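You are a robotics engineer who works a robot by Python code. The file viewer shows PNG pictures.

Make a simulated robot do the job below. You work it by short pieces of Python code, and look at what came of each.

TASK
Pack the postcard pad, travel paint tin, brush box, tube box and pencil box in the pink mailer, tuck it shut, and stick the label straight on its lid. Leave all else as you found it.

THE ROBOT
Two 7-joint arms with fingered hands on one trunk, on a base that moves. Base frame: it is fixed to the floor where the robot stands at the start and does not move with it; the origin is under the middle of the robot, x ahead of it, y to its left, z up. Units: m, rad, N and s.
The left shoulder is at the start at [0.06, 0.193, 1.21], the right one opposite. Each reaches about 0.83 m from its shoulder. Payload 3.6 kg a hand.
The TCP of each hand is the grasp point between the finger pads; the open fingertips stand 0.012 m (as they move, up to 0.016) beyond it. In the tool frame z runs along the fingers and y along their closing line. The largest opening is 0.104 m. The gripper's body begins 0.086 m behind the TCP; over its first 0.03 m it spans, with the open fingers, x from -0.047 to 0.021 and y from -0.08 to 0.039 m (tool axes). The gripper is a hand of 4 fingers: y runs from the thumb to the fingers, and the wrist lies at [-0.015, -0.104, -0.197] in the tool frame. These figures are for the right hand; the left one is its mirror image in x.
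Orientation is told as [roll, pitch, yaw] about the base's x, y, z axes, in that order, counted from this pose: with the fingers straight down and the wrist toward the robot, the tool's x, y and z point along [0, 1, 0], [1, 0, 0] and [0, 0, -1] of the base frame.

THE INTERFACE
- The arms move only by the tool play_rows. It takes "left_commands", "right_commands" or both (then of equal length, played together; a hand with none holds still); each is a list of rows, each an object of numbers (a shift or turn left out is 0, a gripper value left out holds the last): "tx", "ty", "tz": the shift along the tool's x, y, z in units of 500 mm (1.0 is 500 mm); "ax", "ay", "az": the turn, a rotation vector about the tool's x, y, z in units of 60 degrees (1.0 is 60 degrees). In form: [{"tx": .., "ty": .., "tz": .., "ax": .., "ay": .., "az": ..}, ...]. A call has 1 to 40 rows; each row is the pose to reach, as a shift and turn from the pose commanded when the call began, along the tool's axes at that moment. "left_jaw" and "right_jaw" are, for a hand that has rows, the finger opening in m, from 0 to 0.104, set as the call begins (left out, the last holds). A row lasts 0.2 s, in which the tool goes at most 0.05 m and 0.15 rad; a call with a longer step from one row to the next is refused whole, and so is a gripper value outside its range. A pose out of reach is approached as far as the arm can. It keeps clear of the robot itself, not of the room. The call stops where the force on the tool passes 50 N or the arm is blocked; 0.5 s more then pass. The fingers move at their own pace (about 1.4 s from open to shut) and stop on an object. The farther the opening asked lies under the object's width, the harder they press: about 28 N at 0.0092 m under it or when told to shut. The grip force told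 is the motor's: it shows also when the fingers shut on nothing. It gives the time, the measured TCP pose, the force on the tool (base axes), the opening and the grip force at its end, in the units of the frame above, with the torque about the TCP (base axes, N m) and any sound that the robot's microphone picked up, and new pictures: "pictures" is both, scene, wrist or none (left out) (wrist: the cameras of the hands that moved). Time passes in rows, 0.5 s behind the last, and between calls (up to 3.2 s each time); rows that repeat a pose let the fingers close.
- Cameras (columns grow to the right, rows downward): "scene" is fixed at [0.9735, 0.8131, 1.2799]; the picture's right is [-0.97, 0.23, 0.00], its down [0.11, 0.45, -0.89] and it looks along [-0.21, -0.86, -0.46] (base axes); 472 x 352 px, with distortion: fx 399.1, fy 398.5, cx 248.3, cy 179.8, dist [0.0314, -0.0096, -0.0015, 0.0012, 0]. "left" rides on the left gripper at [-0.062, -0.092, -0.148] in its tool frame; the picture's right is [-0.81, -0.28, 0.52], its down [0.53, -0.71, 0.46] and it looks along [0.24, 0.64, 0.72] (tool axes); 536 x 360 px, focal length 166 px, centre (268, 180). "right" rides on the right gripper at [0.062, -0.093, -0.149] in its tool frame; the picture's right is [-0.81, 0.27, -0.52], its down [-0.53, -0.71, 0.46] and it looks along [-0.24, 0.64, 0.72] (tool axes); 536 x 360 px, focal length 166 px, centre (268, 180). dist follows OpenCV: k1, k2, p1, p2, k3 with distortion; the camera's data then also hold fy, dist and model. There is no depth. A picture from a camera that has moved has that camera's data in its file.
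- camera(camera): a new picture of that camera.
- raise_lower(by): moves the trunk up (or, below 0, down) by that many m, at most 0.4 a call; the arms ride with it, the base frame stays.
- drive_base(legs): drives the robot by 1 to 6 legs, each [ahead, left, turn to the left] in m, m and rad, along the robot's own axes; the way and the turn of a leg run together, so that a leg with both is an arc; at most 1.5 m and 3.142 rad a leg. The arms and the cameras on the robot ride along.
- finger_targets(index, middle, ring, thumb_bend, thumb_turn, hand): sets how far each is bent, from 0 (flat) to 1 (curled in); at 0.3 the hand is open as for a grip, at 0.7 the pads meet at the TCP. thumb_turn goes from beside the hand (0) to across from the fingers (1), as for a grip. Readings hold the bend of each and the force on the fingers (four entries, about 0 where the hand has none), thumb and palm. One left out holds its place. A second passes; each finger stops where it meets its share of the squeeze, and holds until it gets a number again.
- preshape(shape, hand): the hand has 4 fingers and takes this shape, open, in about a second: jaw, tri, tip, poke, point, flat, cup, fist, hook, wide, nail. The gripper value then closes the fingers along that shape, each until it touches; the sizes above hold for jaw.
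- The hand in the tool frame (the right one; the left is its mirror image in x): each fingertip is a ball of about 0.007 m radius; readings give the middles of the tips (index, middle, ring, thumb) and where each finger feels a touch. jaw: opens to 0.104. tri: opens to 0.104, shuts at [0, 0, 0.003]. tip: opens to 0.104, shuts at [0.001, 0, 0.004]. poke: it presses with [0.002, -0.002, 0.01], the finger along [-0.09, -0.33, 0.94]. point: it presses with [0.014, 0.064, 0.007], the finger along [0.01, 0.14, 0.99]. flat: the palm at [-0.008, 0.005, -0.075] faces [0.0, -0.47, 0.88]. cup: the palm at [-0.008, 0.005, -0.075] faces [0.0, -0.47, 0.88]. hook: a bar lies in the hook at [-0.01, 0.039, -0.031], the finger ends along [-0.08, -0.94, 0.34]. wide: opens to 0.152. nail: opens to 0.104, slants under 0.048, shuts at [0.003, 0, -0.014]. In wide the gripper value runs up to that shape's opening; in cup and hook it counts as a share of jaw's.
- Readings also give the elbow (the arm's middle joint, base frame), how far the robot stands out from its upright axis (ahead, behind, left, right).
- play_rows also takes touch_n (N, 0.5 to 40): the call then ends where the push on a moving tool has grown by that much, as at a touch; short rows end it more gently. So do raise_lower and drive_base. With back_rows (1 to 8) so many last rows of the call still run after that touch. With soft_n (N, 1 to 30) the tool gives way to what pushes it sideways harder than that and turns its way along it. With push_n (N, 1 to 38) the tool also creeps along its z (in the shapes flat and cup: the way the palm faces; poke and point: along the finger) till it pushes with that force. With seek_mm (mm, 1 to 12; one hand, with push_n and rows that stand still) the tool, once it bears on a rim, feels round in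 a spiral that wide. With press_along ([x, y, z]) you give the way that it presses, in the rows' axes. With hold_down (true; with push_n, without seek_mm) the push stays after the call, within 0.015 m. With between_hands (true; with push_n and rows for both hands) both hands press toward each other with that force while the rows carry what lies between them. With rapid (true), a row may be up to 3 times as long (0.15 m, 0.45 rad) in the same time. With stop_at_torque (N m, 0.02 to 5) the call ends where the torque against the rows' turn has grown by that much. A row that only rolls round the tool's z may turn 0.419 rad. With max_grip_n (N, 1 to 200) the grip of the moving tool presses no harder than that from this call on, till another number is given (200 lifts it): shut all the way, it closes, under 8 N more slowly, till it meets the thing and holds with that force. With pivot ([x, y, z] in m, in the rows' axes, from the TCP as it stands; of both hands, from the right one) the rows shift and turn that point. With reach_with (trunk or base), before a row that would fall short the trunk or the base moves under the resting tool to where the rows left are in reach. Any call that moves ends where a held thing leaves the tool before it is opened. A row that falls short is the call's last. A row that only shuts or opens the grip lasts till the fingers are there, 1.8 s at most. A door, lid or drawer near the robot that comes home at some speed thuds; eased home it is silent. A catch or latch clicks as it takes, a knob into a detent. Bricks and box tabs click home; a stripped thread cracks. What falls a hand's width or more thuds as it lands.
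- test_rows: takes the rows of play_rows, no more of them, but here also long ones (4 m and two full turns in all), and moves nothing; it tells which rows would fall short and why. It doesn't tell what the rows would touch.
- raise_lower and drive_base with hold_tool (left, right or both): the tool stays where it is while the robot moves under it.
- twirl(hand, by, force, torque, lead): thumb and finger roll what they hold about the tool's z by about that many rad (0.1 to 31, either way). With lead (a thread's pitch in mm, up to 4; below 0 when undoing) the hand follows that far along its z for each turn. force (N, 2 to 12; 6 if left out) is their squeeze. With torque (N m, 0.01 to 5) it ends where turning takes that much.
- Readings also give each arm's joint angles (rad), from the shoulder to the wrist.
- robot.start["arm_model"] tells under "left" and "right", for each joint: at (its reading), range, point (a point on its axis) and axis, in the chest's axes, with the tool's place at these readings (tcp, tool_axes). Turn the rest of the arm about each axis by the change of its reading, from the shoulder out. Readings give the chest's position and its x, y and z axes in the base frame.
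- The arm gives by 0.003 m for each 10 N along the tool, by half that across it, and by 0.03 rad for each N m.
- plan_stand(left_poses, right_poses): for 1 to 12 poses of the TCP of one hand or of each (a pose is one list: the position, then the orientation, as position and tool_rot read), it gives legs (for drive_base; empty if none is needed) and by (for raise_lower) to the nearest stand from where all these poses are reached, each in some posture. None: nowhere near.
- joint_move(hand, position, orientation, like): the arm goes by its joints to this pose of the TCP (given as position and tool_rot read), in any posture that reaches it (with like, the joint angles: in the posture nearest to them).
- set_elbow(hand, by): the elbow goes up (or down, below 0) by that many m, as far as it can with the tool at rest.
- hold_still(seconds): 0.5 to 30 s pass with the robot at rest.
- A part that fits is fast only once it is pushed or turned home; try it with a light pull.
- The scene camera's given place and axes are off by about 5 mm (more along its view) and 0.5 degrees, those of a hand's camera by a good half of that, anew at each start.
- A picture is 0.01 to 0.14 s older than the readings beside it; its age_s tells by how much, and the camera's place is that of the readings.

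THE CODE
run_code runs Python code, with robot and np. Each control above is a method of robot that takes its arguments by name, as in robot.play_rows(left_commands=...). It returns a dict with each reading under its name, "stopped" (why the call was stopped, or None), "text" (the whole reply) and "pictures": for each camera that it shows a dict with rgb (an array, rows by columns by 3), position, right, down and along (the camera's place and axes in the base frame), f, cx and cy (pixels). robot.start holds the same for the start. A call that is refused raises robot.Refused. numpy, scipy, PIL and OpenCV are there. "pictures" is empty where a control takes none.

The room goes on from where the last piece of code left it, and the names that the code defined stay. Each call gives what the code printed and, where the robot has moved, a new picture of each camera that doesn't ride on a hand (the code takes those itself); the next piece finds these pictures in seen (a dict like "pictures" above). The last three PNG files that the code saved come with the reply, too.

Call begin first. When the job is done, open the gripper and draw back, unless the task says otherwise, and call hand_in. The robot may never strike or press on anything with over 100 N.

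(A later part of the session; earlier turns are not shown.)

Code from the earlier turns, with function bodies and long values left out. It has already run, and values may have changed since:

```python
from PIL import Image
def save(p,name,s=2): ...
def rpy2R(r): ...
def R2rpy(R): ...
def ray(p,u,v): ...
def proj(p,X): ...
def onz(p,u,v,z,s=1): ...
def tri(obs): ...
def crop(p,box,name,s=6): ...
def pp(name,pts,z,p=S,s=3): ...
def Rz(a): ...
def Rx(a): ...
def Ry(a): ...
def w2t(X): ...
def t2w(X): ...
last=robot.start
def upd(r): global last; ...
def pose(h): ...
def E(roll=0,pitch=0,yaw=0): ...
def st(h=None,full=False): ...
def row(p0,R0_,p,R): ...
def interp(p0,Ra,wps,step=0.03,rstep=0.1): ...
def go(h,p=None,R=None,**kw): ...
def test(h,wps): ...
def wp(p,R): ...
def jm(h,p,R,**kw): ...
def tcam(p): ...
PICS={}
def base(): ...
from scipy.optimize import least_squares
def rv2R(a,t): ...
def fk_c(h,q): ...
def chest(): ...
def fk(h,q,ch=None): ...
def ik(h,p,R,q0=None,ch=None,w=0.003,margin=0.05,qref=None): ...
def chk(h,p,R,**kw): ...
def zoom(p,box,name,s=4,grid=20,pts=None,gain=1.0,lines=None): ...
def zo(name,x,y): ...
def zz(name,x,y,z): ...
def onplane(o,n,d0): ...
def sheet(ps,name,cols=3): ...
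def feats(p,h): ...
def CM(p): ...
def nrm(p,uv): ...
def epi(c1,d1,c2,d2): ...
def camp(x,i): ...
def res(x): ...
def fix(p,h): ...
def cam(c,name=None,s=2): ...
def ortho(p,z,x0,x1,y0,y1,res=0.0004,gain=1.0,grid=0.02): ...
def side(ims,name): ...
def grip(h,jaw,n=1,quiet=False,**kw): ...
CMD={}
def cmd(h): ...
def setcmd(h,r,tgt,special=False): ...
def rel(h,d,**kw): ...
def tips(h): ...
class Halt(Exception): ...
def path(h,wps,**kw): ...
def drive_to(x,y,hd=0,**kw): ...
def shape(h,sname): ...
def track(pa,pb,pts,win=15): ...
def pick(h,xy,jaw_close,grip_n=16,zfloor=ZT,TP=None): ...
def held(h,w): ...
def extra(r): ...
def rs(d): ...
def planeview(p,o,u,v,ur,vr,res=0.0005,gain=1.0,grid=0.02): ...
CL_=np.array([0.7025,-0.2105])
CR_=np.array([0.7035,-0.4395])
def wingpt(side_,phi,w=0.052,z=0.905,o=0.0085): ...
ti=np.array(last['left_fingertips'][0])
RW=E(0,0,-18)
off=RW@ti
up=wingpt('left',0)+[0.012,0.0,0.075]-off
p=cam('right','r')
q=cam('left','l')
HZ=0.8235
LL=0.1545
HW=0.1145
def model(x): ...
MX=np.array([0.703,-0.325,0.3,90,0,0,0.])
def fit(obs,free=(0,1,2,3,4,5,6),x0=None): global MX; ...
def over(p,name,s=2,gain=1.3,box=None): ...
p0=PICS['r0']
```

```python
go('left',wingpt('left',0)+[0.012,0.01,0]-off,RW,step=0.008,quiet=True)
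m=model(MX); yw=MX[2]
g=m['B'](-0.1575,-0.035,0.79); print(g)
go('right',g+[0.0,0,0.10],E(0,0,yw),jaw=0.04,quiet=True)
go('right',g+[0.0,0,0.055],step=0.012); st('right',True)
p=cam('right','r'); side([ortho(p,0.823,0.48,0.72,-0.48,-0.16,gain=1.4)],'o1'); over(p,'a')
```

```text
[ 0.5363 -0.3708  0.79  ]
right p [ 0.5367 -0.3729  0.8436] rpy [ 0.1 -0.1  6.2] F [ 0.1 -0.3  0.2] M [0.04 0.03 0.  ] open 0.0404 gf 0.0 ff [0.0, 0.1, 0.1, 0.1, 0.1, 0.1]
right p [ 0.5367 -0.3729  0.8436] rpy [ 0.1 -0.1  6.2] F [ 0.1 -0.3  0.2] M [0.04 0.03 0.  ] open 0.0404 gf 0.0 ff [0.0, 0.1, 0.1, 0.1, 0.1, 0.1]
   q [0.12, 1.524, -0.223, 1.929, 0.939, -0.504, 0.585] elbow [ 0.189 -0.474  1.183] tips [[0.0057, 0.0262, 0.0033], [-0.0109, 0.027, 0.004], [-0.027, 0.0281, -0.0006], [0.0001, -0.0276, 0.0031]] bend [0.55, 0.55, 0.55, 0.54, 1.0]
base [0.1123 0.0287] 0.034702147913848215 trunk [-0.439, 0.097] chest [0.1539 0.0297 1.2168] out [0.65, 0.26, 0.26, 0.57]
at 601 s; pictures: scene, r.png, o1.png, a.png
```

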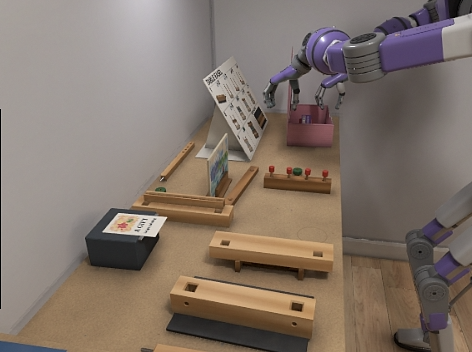

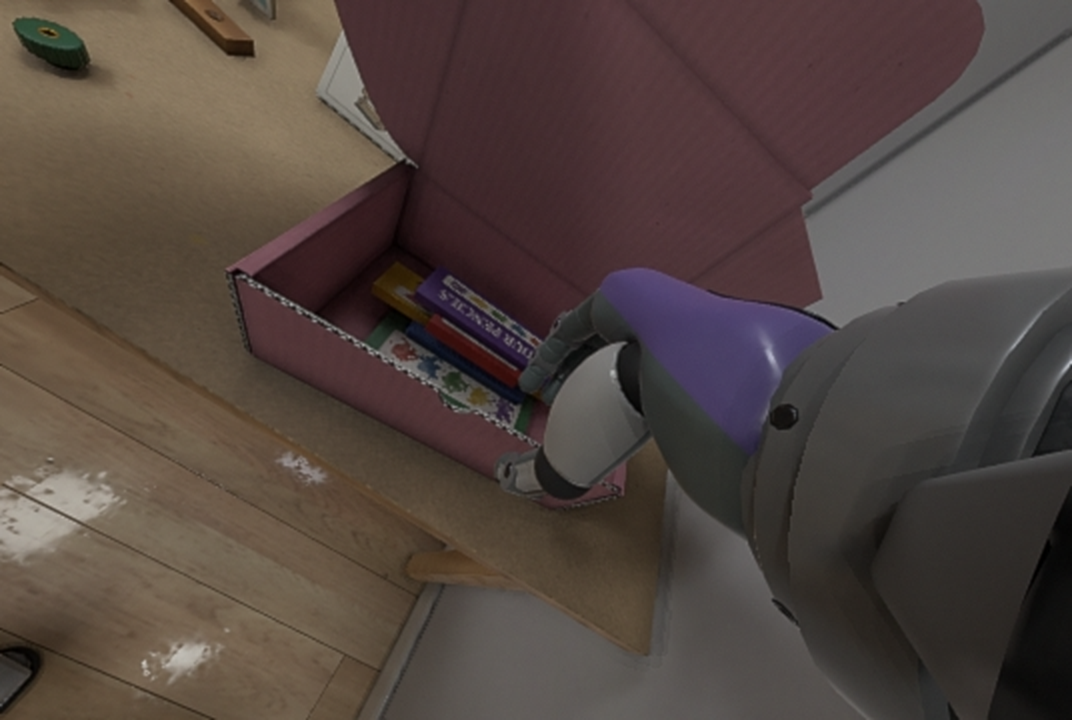

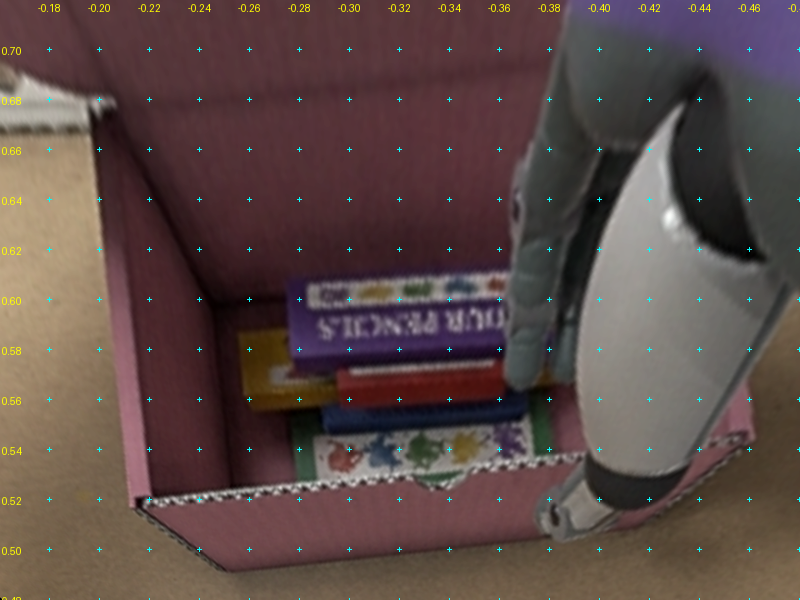

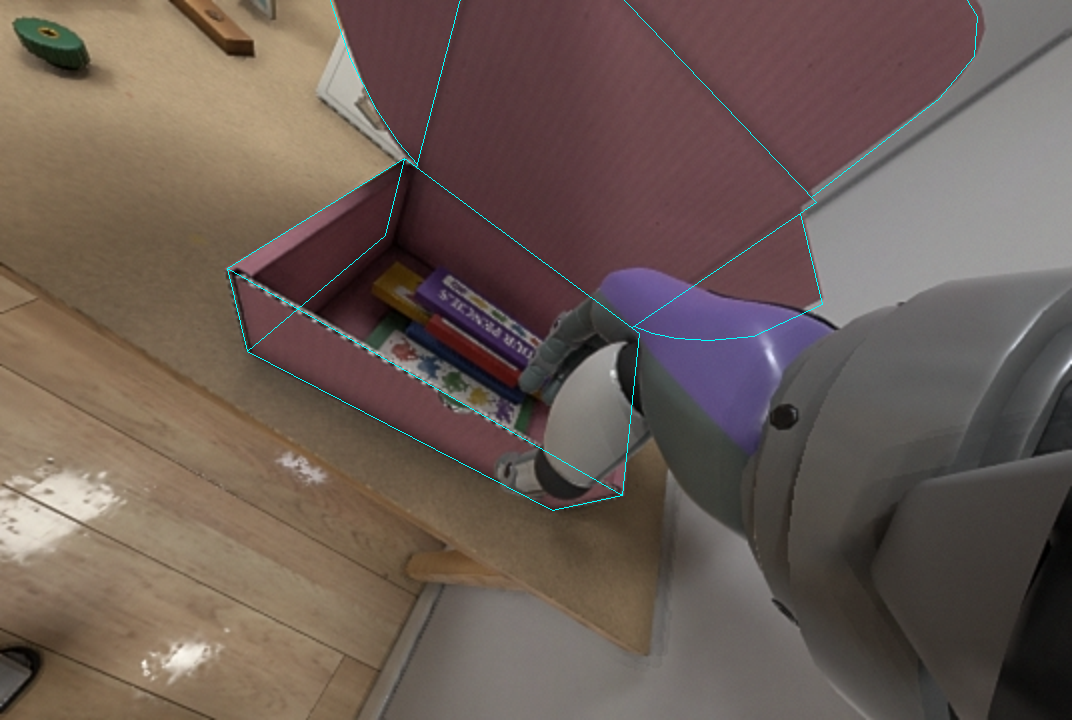

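```python
r=upd(robot.set_elbow(hand='right',by=-0.12)); extra(r); CMD.clear(); print(last['stands out'],w2t(last['right_elbow']))
go('right',[0.5358,-0.3708,0.80],E(0,0,6.3),step=0.008,touch_n=3)
grip('right',0.0,n=8,max_grip_n=22)
go('right',[0.5445,-0.360,0.80],E(0,0,0),step=0.003,rstep=0.02)
rel('right',[0,0,0],hold=8,push_n=8,hold_down=True)
p=cam('right','r'); q=cam('left'); MX=np.array([0.703,-0.325,0,90,0,0,0.]); over(p,'a'); over(q,'b',gain=1.1)
```

```text
[0.65, 0.26, 0.26, 0.536] [ 0.1482 -0.4359  1.0552]
right p [ 0.5359 -0.37    0.8002] rpy [0.1 0.1 6.2] F [ 0.7 -0.3 -0.9] M [0.   0.   0.02] open 0.0404 gf 0.1 ff [0.0, 0.0, 0.0, 0.1, 0.0, 0.0]
right p [ 0.536  -0.3697  0.8002] rpy [0.1 0.1 6.2] F [ 1.   0.5 -0.4] M [ 0.02 -0.01  0.02] open 0.0 gf 21.8 ff [12.2, 6.0, 1.9, 0.0, 19.4, 0.0]
   tips [[0.005, 0.0035, 0.0039], [-0.0101, 0.0039, 0.0037], [-0.0276, 0.0041, 0.0004], [0.0004, -0.0088, 0.0034]]
right p [ 0.5448 -0.3591  0.8023] rpy [ 0.  -0.2  0. ] F [ 0.2 -0.1  0.2] M [0.   0.   0.12] open 0.0 gf 22.4 ff [10.8, 7.0, 2.8, 0.0, 20.9, 0.1]
right p [ 0.5449 -0.3589  0.801 ] rpy [-0.1 -0.2  0. ] F [-3.4 -1.4  7.2] M [-0.03  0.02  0.09] open 0.0 gf 21.5 ff [11.2, 7.6, 2.0, 0.0, 24.4, 0.0]
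at 612 s; pictures: scene, r.png, a.png, b.png
```

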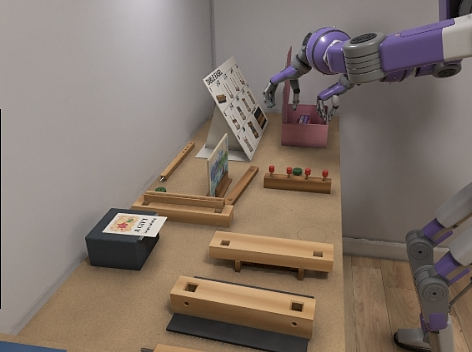

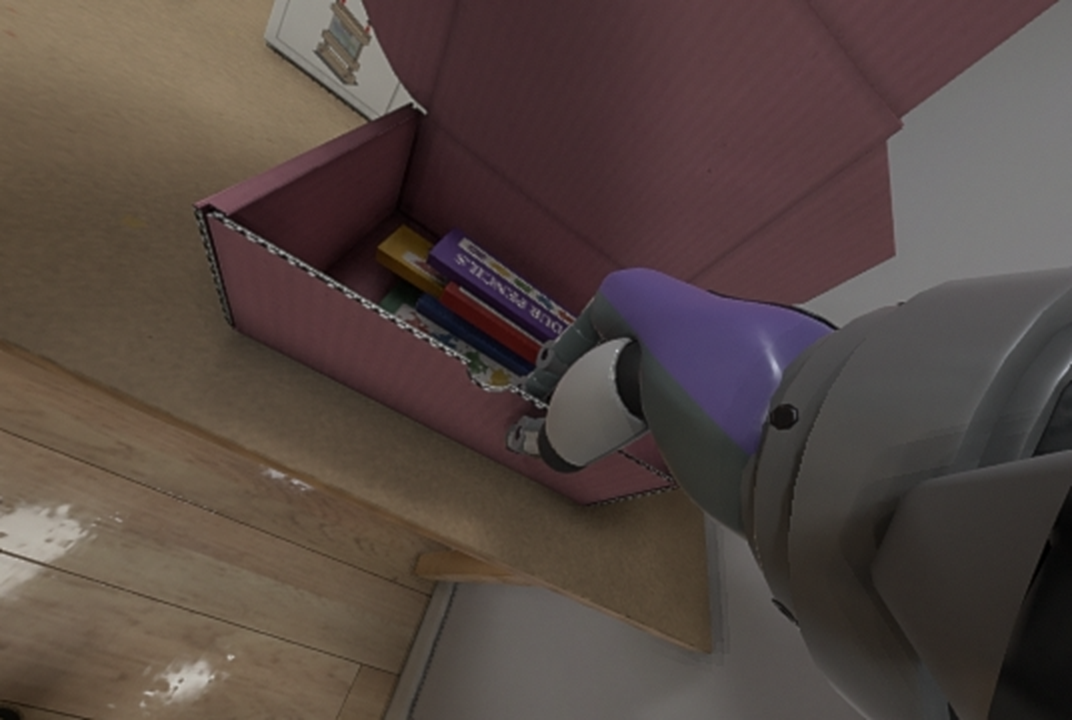

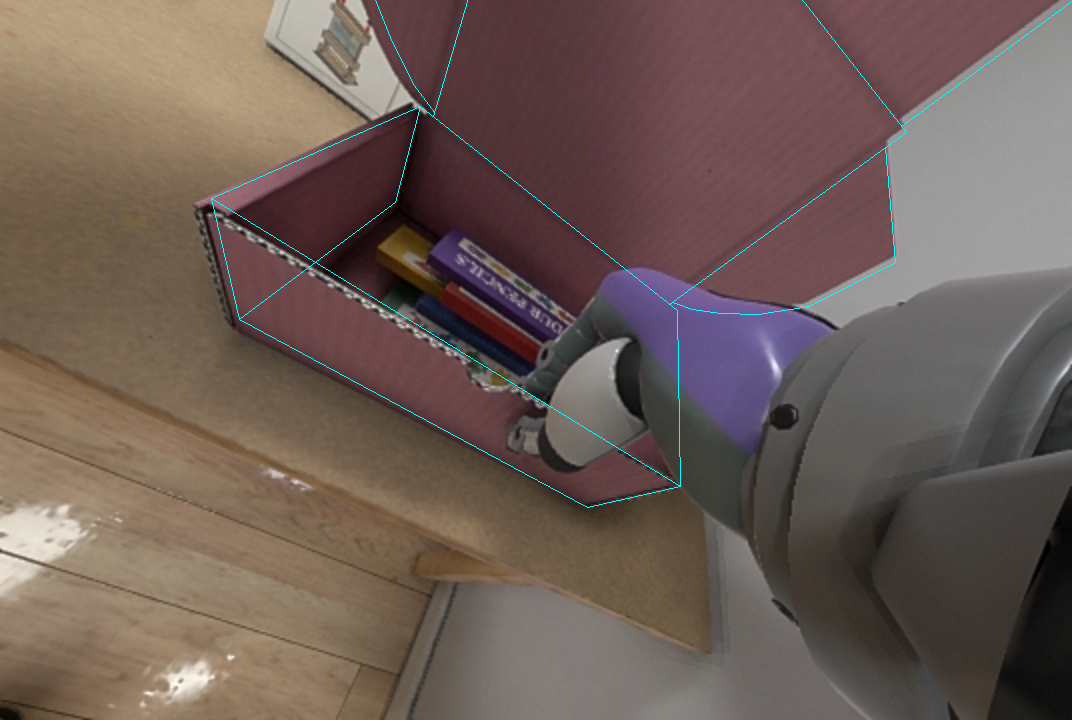

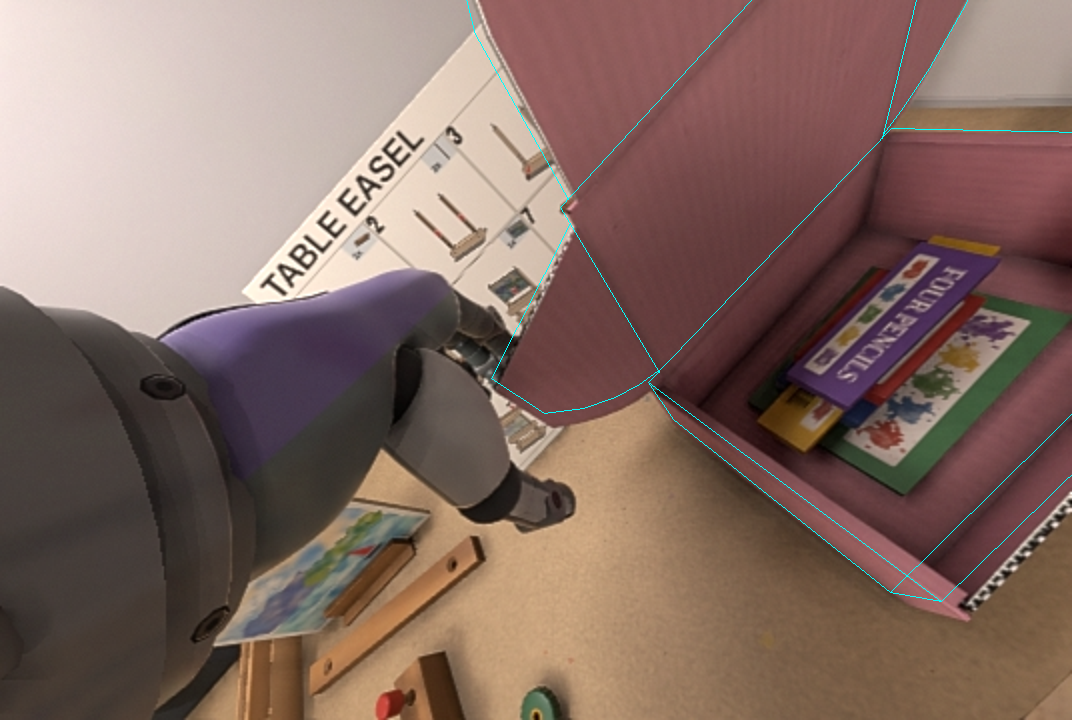

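```python
fit([('FLtop',p,194,208,2),('FLbot',p,232,326,2),('FRbot',p,586,505,2),('hL',p,427,112,2),('lidR',p,903,122,2),('tipR',p,896,255,2),('lidL',q,562,209,2),('FLtop',q,968,620,2),('hL',q,660,382,2),('tip2L',q,549,426,2),('hR',q,885,135,2)],free=(0,1,2,3,4))
def wball(sg,ph,s_=0.076,w=0.058,o=0.0085,x=None):
    m=model(MX if x is None else x); f=np.radians(ph)
    return m['Wg'](sg,ph,s_,w)+o*(sg*np.sin(f)*m['ey']-np.cos(f)*m['en'])
print(wball(1,0),wball(1,90))
go('left',wball(1,-6)-off,RW,step=0.004,quiet=True)
for ph in (10,20,30,45):
    path('left',[(wball(1,ph-5)-off,RW),(wball(1,ph)-off,RW)],step=0.003,hold=3,quiet=True)
    print(ph,last['left_finger forces'],w2t(last['left_force']).round(1),w2t(last['right_force']).round(1),tips('left')[0])
p=cam('right','r'); q=cam('left'); MX[4]=45; over(p,'a'); over(q,'b',gain=1.1)
```

```text
MX [0.6981, -0.3225, 1.1348, 91.2517, 1.494, 0.0, 0.0] res {'FLtop': 0.6, 'FLbot': 1.7, 'FRbot': 2.7, 'hL': 2.1, 'lidR': 3.4, 'tipR': 2.5, 'lidL': 2.6, 'tip2L': 0.0, 'hR': 3.0}
[ 0.7049 -0.1498  0.8993] [ 0.6394 -0.2006  0.9007]
10 [0.7, 0.0, 0.1, 0.0, 0.1, 0.1] [ 0.7 -0.7  0.5] [-3.7  1.4  8.8] [ 0.6945 -0.1489  0.8993]
20 [1.4, 0.0, 0.0, 0.0, 0.1, 0.0] [1.3 0.2 0.5] [-1.6 -0.2  7.3] [ 0.6849 -0.1491  0.9001]
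30 [2.2, 0.0, 0.1, 0.0, 0.1, 0.0] [2.2 1.9 0.5] [-0.2 -0.8  8.4] [ 0.6763 -0.1529  0.9004]
45 [2.2, 0.0, 0.0, 0.0, 0.1, 0.1] [ 2.   0.9 -0.7] [-3.1  0.8  8.2] [ 0.6617 -0.1609  0.8998]
at 621 s; pictures: scene, r.png, a.png, b.png
```

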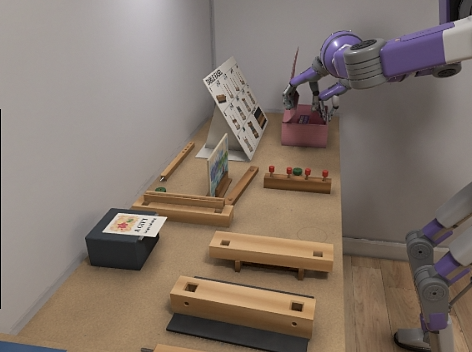

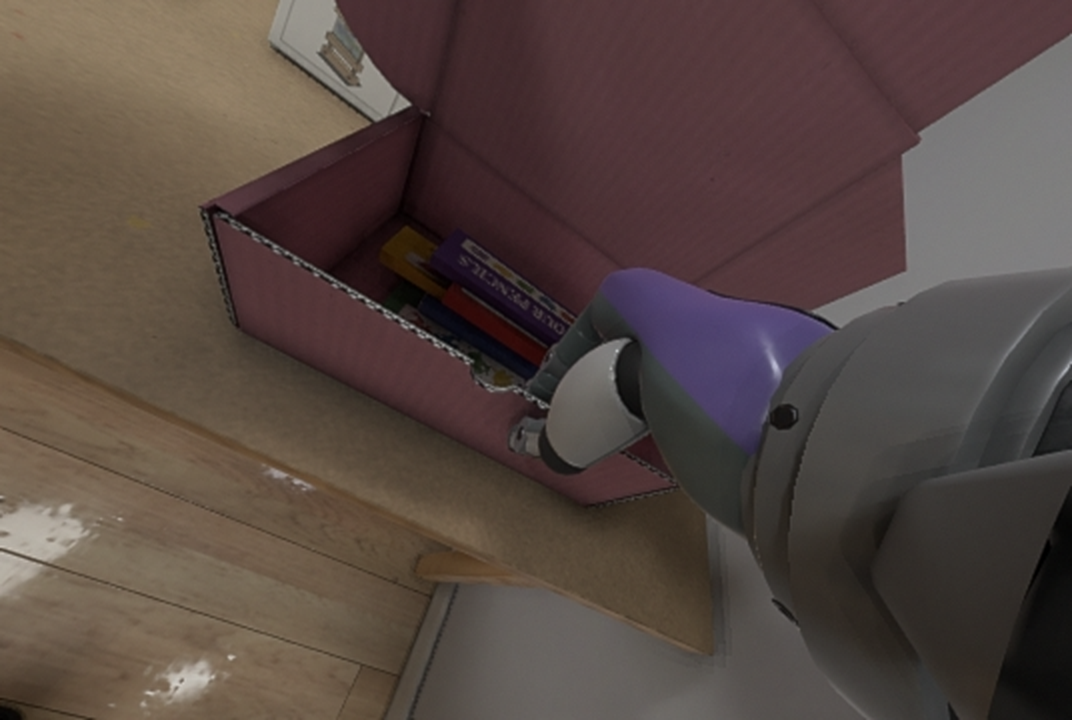

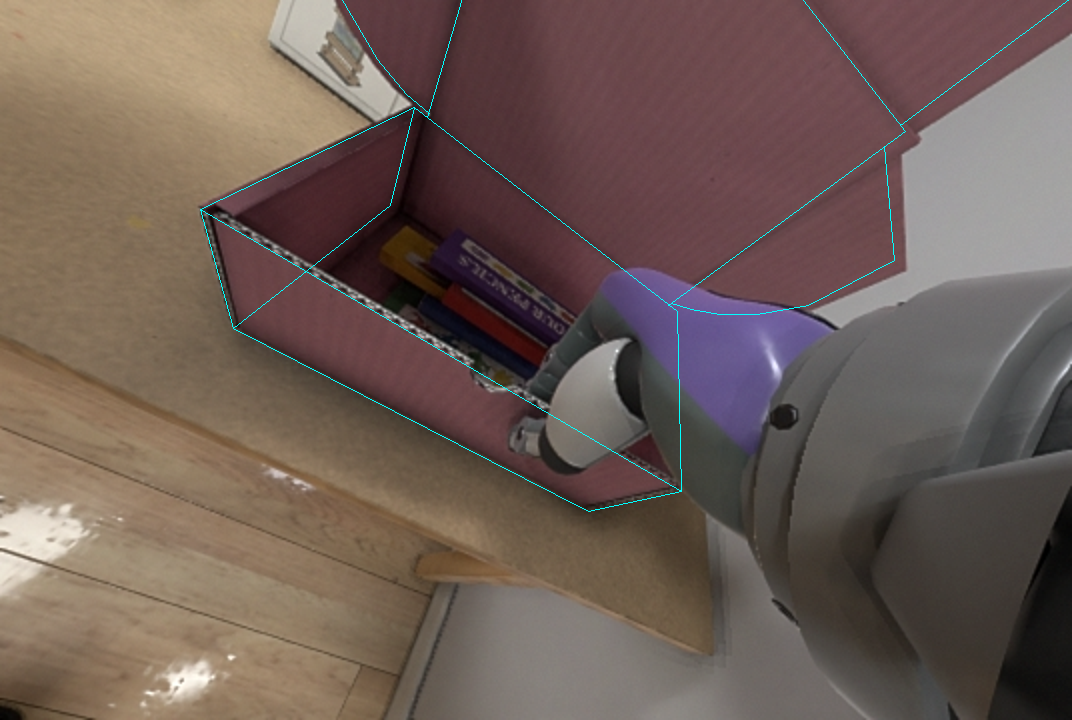

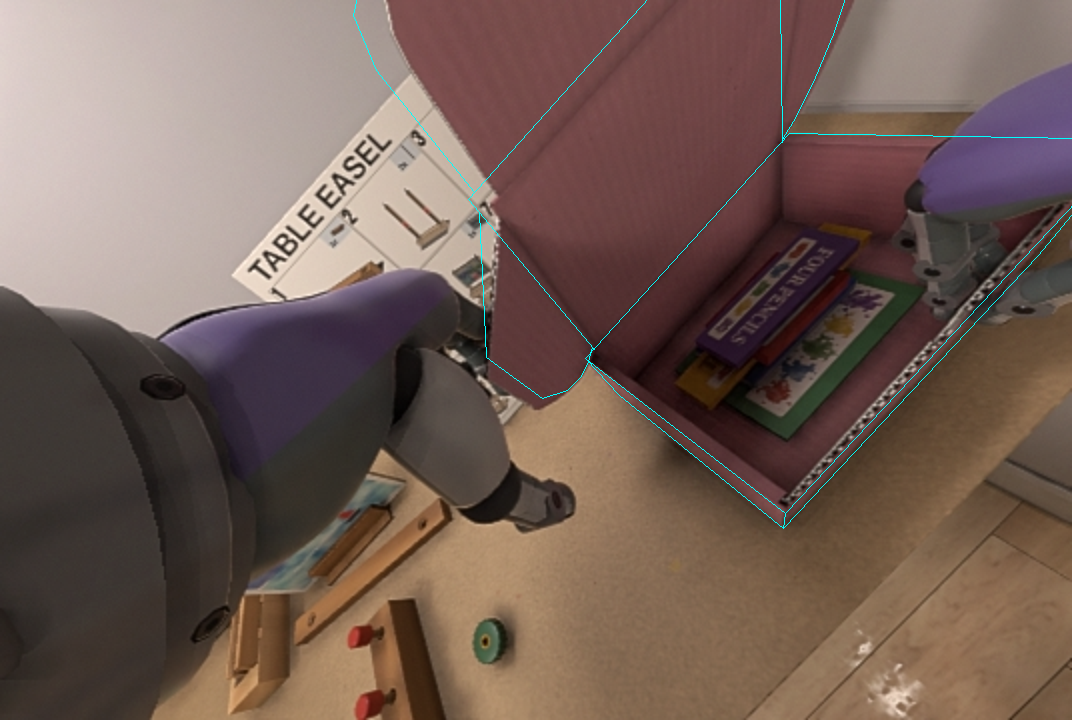

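```python
for ph in (60,75,90,102,114):
    path('left',[(wball(1,ph-7,w=0.055)-off,RW),(wball(1,ph,w=0.055)-off,RW)],step=0.004,hold=2,quiet=True)
    print(ph,last['left_finger forces'],w2t(last['left_force']).round(1),w2t(last['right_force']).round(1),tips('left')[0])
q1=cam('left'); MX[4]=114; over(q1,'a',gain=1.1)
for ph in (108,102,96,88):
    go('left',wball(1,ph,w=0.055)-off,RW,step=0.004,hold=2,quiet=True); print(ph,last['left_finger forces'])
go('left',wball(1,70,w=0.055)-off,RW,step=0.006,hold=2,quiet=True)
p=cam('right'); q=cam('left'); MX[4]=100; over(p,'b'); over(q,'c',gain=1.1)
```

```text
60 [2.5, 0.0, 0.1, 0.0, 0.0, 0.1] [ 1.2  2.5 -0.5] [-1.3 -0.9  7.9] [ 0.6533 -0.1717  0.9004]
75 [2.6, 0.0, 0.0, 0.0, 0.0, 0.0] [ 1.2  1.7 -0.5] [-1.6 -0.9  9.6] [ 0.6473 -0.1848  0.901 ]
90 [2.1, 0.1, 0.0, 0.0, 0.0, 0.1] [ 0.7  2.4 -0.4] [ 1.1 -1.2  7.6] [ 0.641  -0.1986  0.9   ]
102 [1.5, 0.0, 0.1, 0.1, 0.1, 0.0] [ 0.2  2.1 -0.6] [-0.3  1.3  6.9] [ 0.6395 -0.2116  0.9008]
114 [1.8, 0.0, 0.0, 0.0, 0.0, 0.1] [-1.1  1.7 -0.2] [ 0.4 -0.1  7.7] [ 0.6429 -0.2236  0.9011]
108 [0.9, 0.0, 0.0, 0.1, 0.0, 0.1]
102 [0.7, 0.0, 0.1, 0.0, 0.0, 0.1]
96 [0.5, 0.0, 0.0, 0.1, 0.0, 0.0]
88 [0.3, 0.0, 0.0, 0.1, 0.0, 0.1]
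at 635 s; pictures: scene, a.png, b.png, c.png
```

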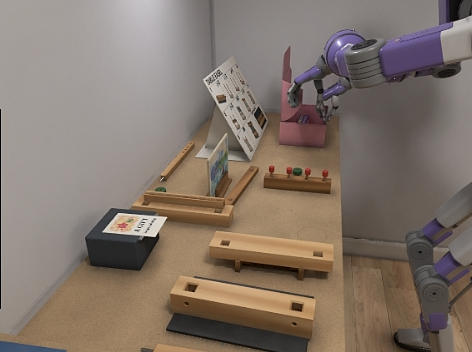

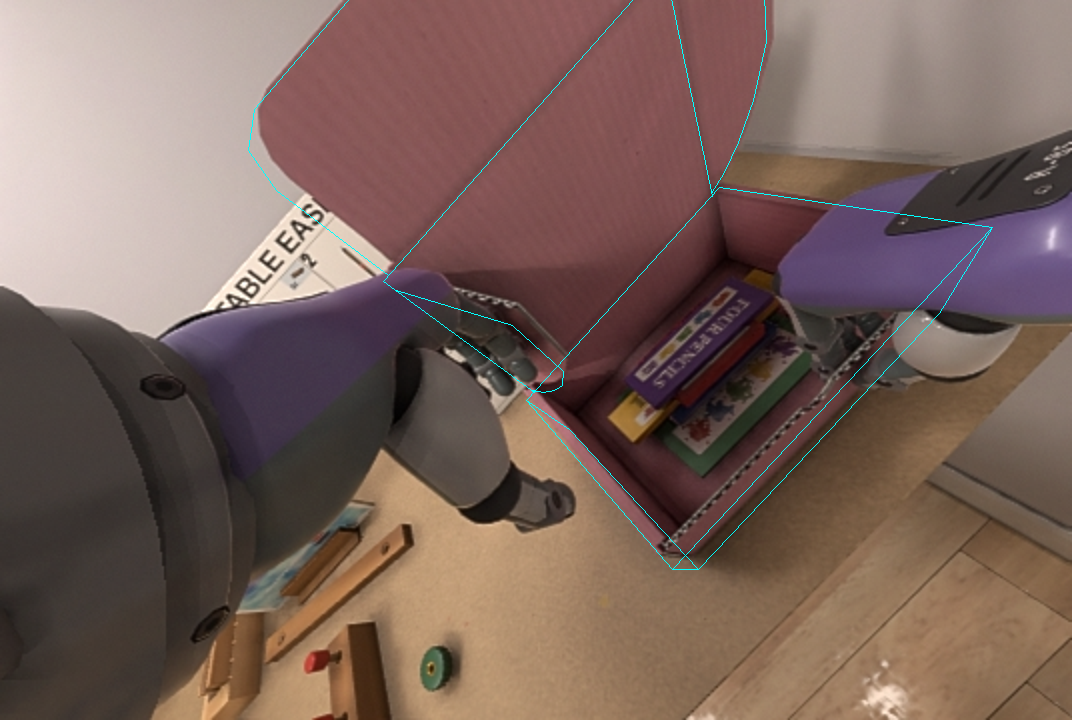

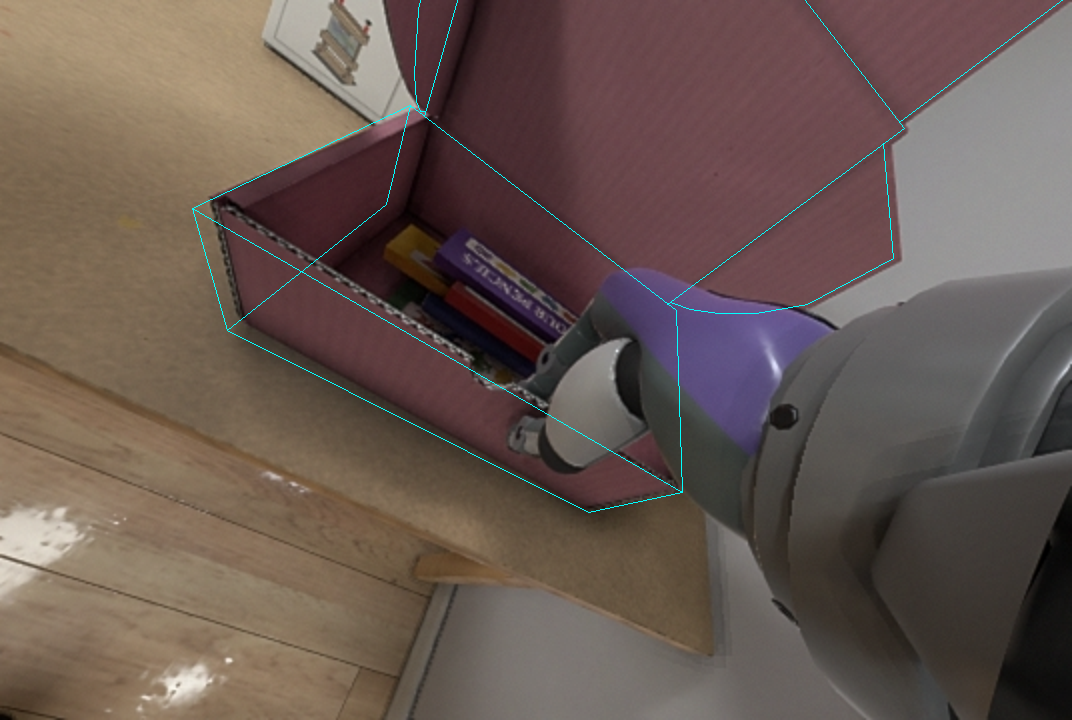

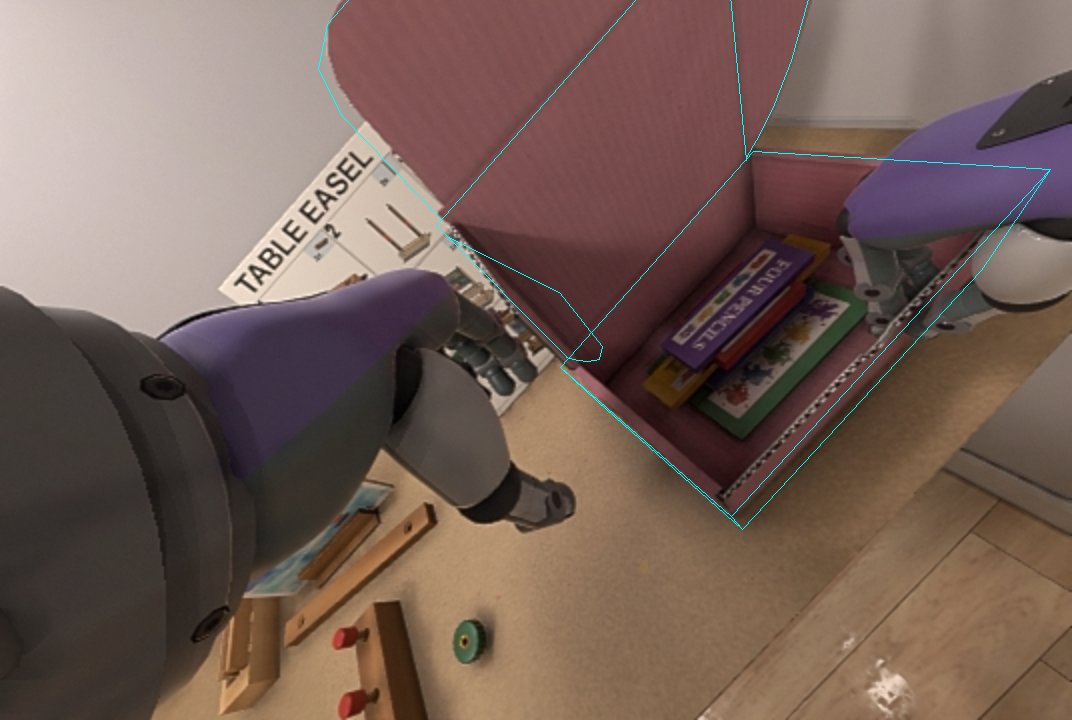

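```python
def rehold(): pass
go('left',wball(1,45,w=0.07)-off,RW,step=0.01,quiet=True)
RW2=E(0,0,-22)@Rx(np.radians(-12)); off2=RW2@np.array([-0.0063,0.0585,0.0037])
go('left',wball(1,55,w=0.062,o=0.015)-off2,RW2,jaw=0.104,step=0.008,hold=3,quiet=True)
qa=cam('left'); upd(robot.hold_still(seconds=10)); qb=cam('left'); st()
side([Image.fromarray(x['rgb'][60:260,190:390]).resize((800,800),Image.BICUBIC) for x in (qa,qb)],'o1'); save(qb,'l.png')
test('left',[(wball(1,ph,w=0.055)-off2,RW2) for ph in (80,100,120,145)])
```

```text
left p [ 0.6043 -0.1344  0.8915] rpy [  0.2 -12.  -22. ] F [-0.3  0.1 -0.1] M [-0.03  0.03  0.  ] open 0.0965 gf 0.1 ff [0.0, 0.0, 0.1, 0.0, 0.0, 0.1]
right p [ 0.5469 -0.3597  0.7984] rpy [ 0.1 -0.2  0.1] F [-0.8 -3.   8.1] M [0.01 0.   0.09] open 0.0 gf 22.0 ff [10.1, 10.0, 1.8, 0.0, 22.9, 0.1]
every row is in reach
left fingertips at the last pose, as now bent (base frame): [[0.496, -0.498, 0.901], [0.509, -0.488, 0.901], [0.521, -0.477, 0.904], [0.422, -0.411, 0.879]]
at 650 s; pictures: scene, o1.png, l.png
```

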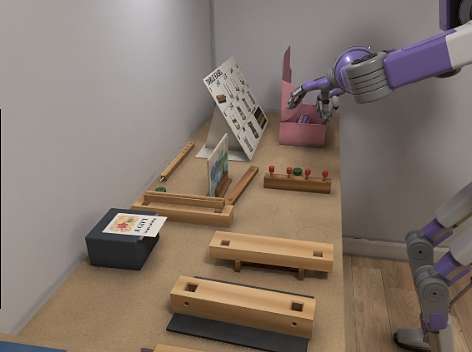

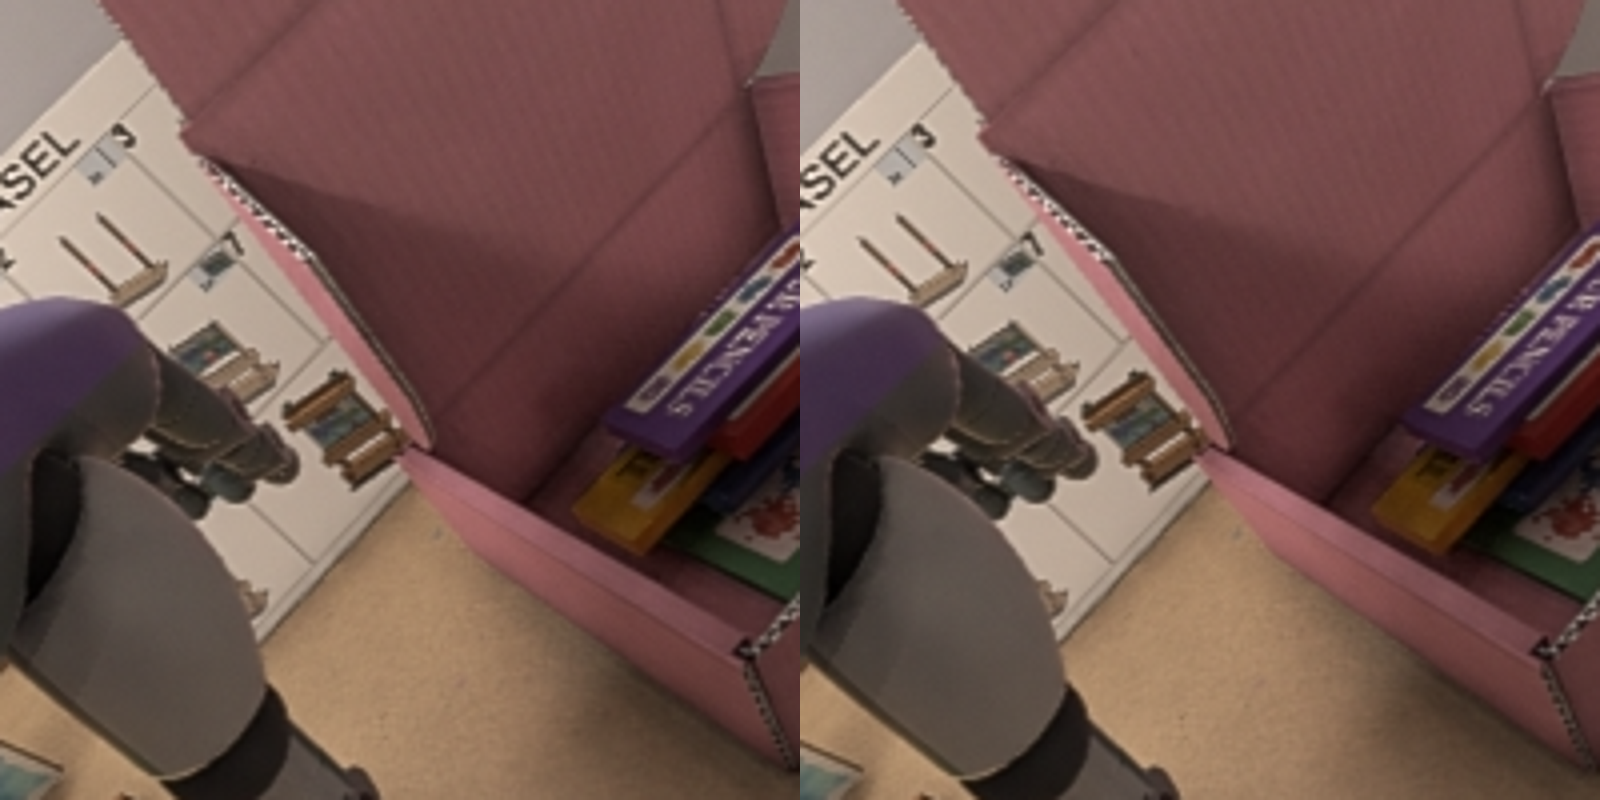

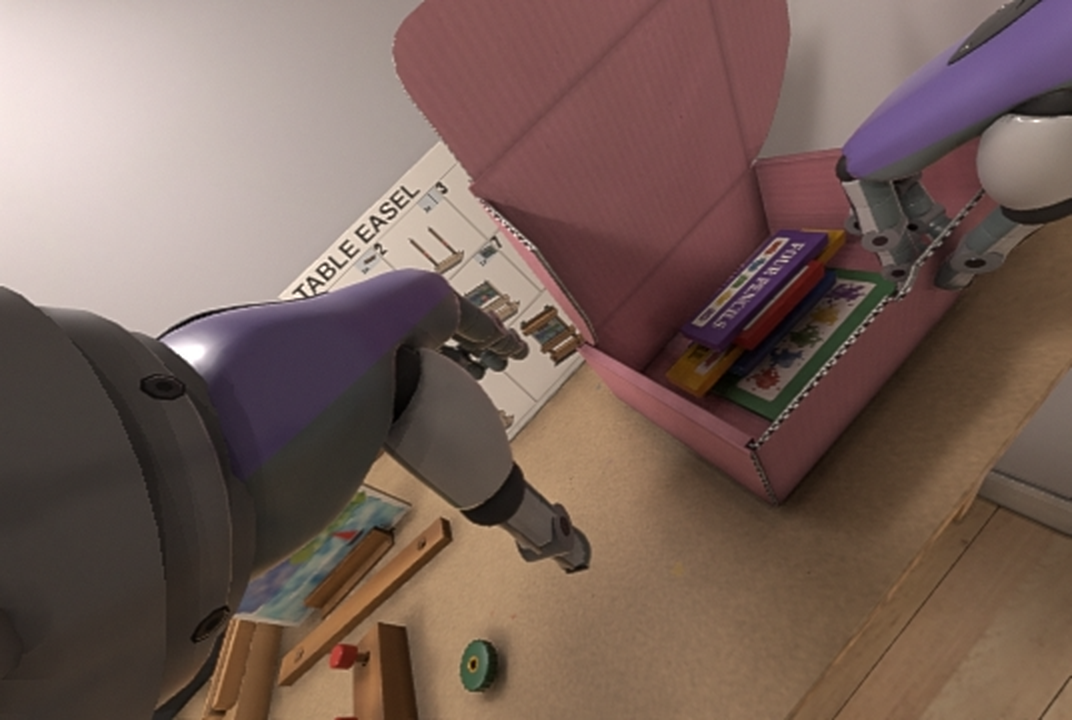

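```python
def o1pt(x,y): return (190+(x-800)/4)*2,(60+y/4)*2
fit([('tipL',qb,*o1pt(1110,260),2),('tip2L',qb,*o1pt(1207,383),2),('lidL',qb,*o1pt(980,130),2),('BLtop',qb,*o1pt(1197,460),2),('FLtop',qb,747,449,2),('FLbot',qb,774,505,2),('hR',qb,755,163,2),('flL',qb,397,37,2)],free=(0,1,2,3,4),x0=[0.70,-0.325,0,90,80,0,0])
path('left',[(wball(1,ph,w=0.055)-off2,RW2) for ph in (70,85,100,115)],step=0.006,quiet=True)
for ph in (125,133,140):
    go('left',wball(1,ph,w=0.055)-off2,RW2,step=0.003,hold=2,quiet=True)
    print(ph,last['left_finger forces'],w2t(last['left_force']).round(1),tips('left')[0])
q1=cam('left'); x=MX.copy(); MX[4]=140; over(q1,'a',gain=1.1); MX=x
path('left',[(wball(1,ph,w=0.055)-off2,RW2) for ph in (125,110,95,80)]+[(wball(1,55,w=0.062,o=0.015)-off2,RW2)],step=0.006,hold=3,quiet=True)
q=cam('left','l')
```

```text
MX [0.7033, -0.3322, -1.4051, 92.0653, 80.7294, 0.0, 0.0] res {'tipL': 0.3, 'tip2L': 1.5, 'lidL': 1.3, 'BLtop': 2.7, 'FLtop': 0.2, 'FLbot': 0.8, 'hR': 0.7, 'flL': 11.2}
125 [1.7, 0.1, 0.0, 0.0, 0.0, 0.0] [-0.6  1.8 -0.5] [ 0.6591 -0.2419  0.9018]
133 [1.5, 0.0, 0.0, 0.0, 0.1, 0.1] [-1.4  1.8  0.6] [ 0.6627 -0.2464  0.9029]
140 [0.9, 0.0, 0.1, 0.0, 0.0, 0.1] [-0.2  0.1 -0.5] [ 0.6584 -0.252   0.8982]
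at 666 s; pictures: scene, a.png, l.png
```

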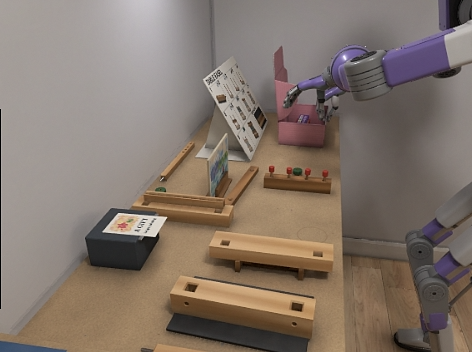

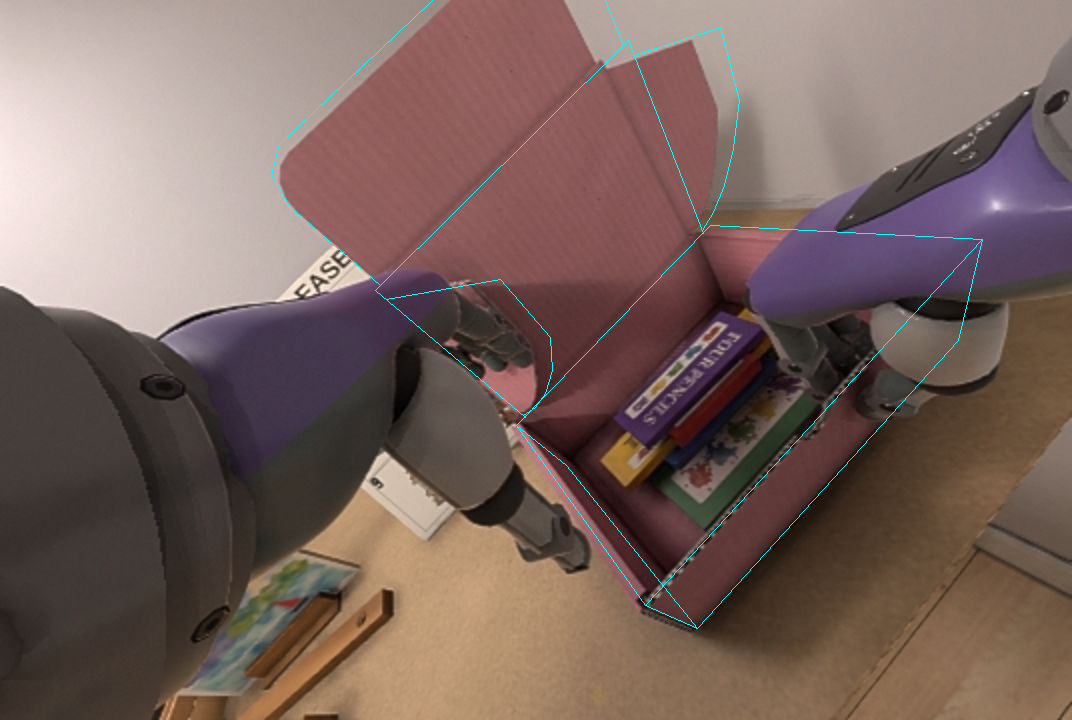

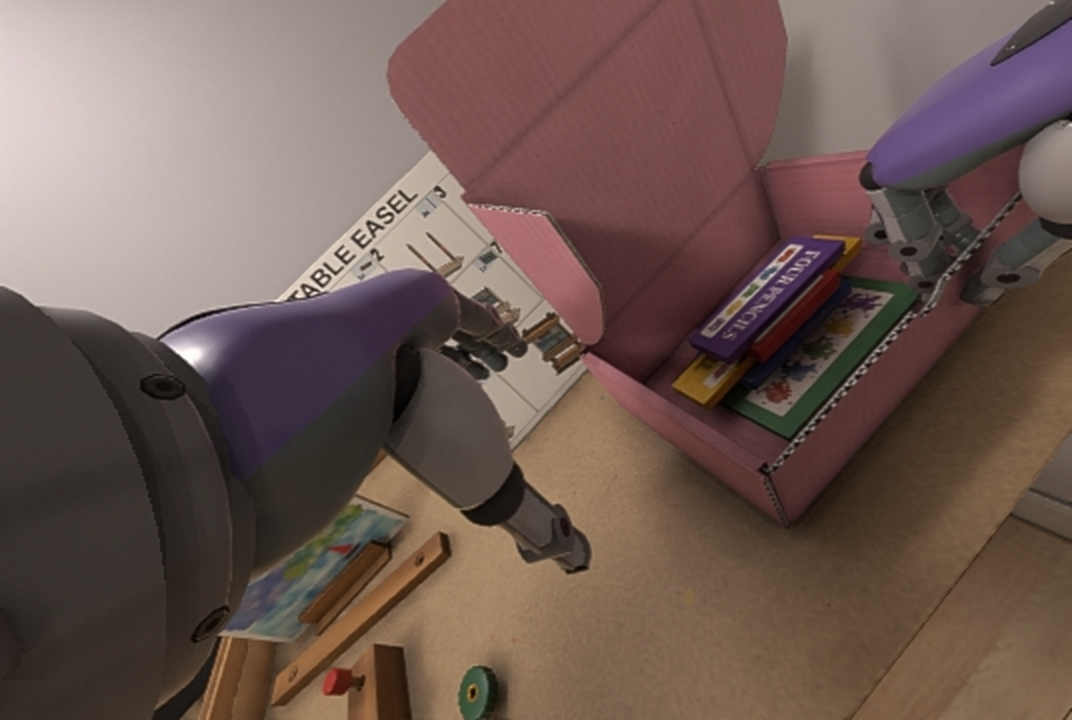

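```python
p=cam('right')
fit([('tipL',q,546,212,2),('tip2L',q,598,282,2),('lidL',q,462,196,2),('BLtop',q,582,357,2),('FLtop',q,760,472,2),('FLbot',q,786,527,2),('hR',q,758,169,2),('tip2R',q,787,40,2)],free=(0,1,2,3,4),x0=[0.703,-0.332,-1.4,98,100,0,0])
over(q,'a',gain=1.1); over(p,'b'); st()
```

```text
MX [0.7086, -0.3306, -0.7037, 100.4641, 101.9646, 0.0, 0.0] res {'tipL': 0.2, 'tip2L': 0.3, 'lidL': 2.6, 'BLtop': 0.5, 'FLtop': 0.5, 'FLbot': 1.3, 'hR': 0.7, 'tip2R': 0.4}
left p [ 0.6179 -0.1407  0.8917] rpy [  0.2 -12.  -22. ] F [-0.3 -0.  -0.4] M [ 0.01  0.   -0.03] open 0.0946 gf 0.1 ff [0.0, 0.1, 0.0, 0.0, 0.0, 0.0]
right p [ 0.5462 -0.3611  0.7986] rpy [-0.1 -0.5  0. ] F [ 1.1 -2.8  8. ] M [-0.04 -0.03  0.07] open 0.0 gf 21.4 ff [12.9, 9.9, 1.4, 0.1, 22.9, 0.1]
at 668 s; pictures: a.png, b.png
```

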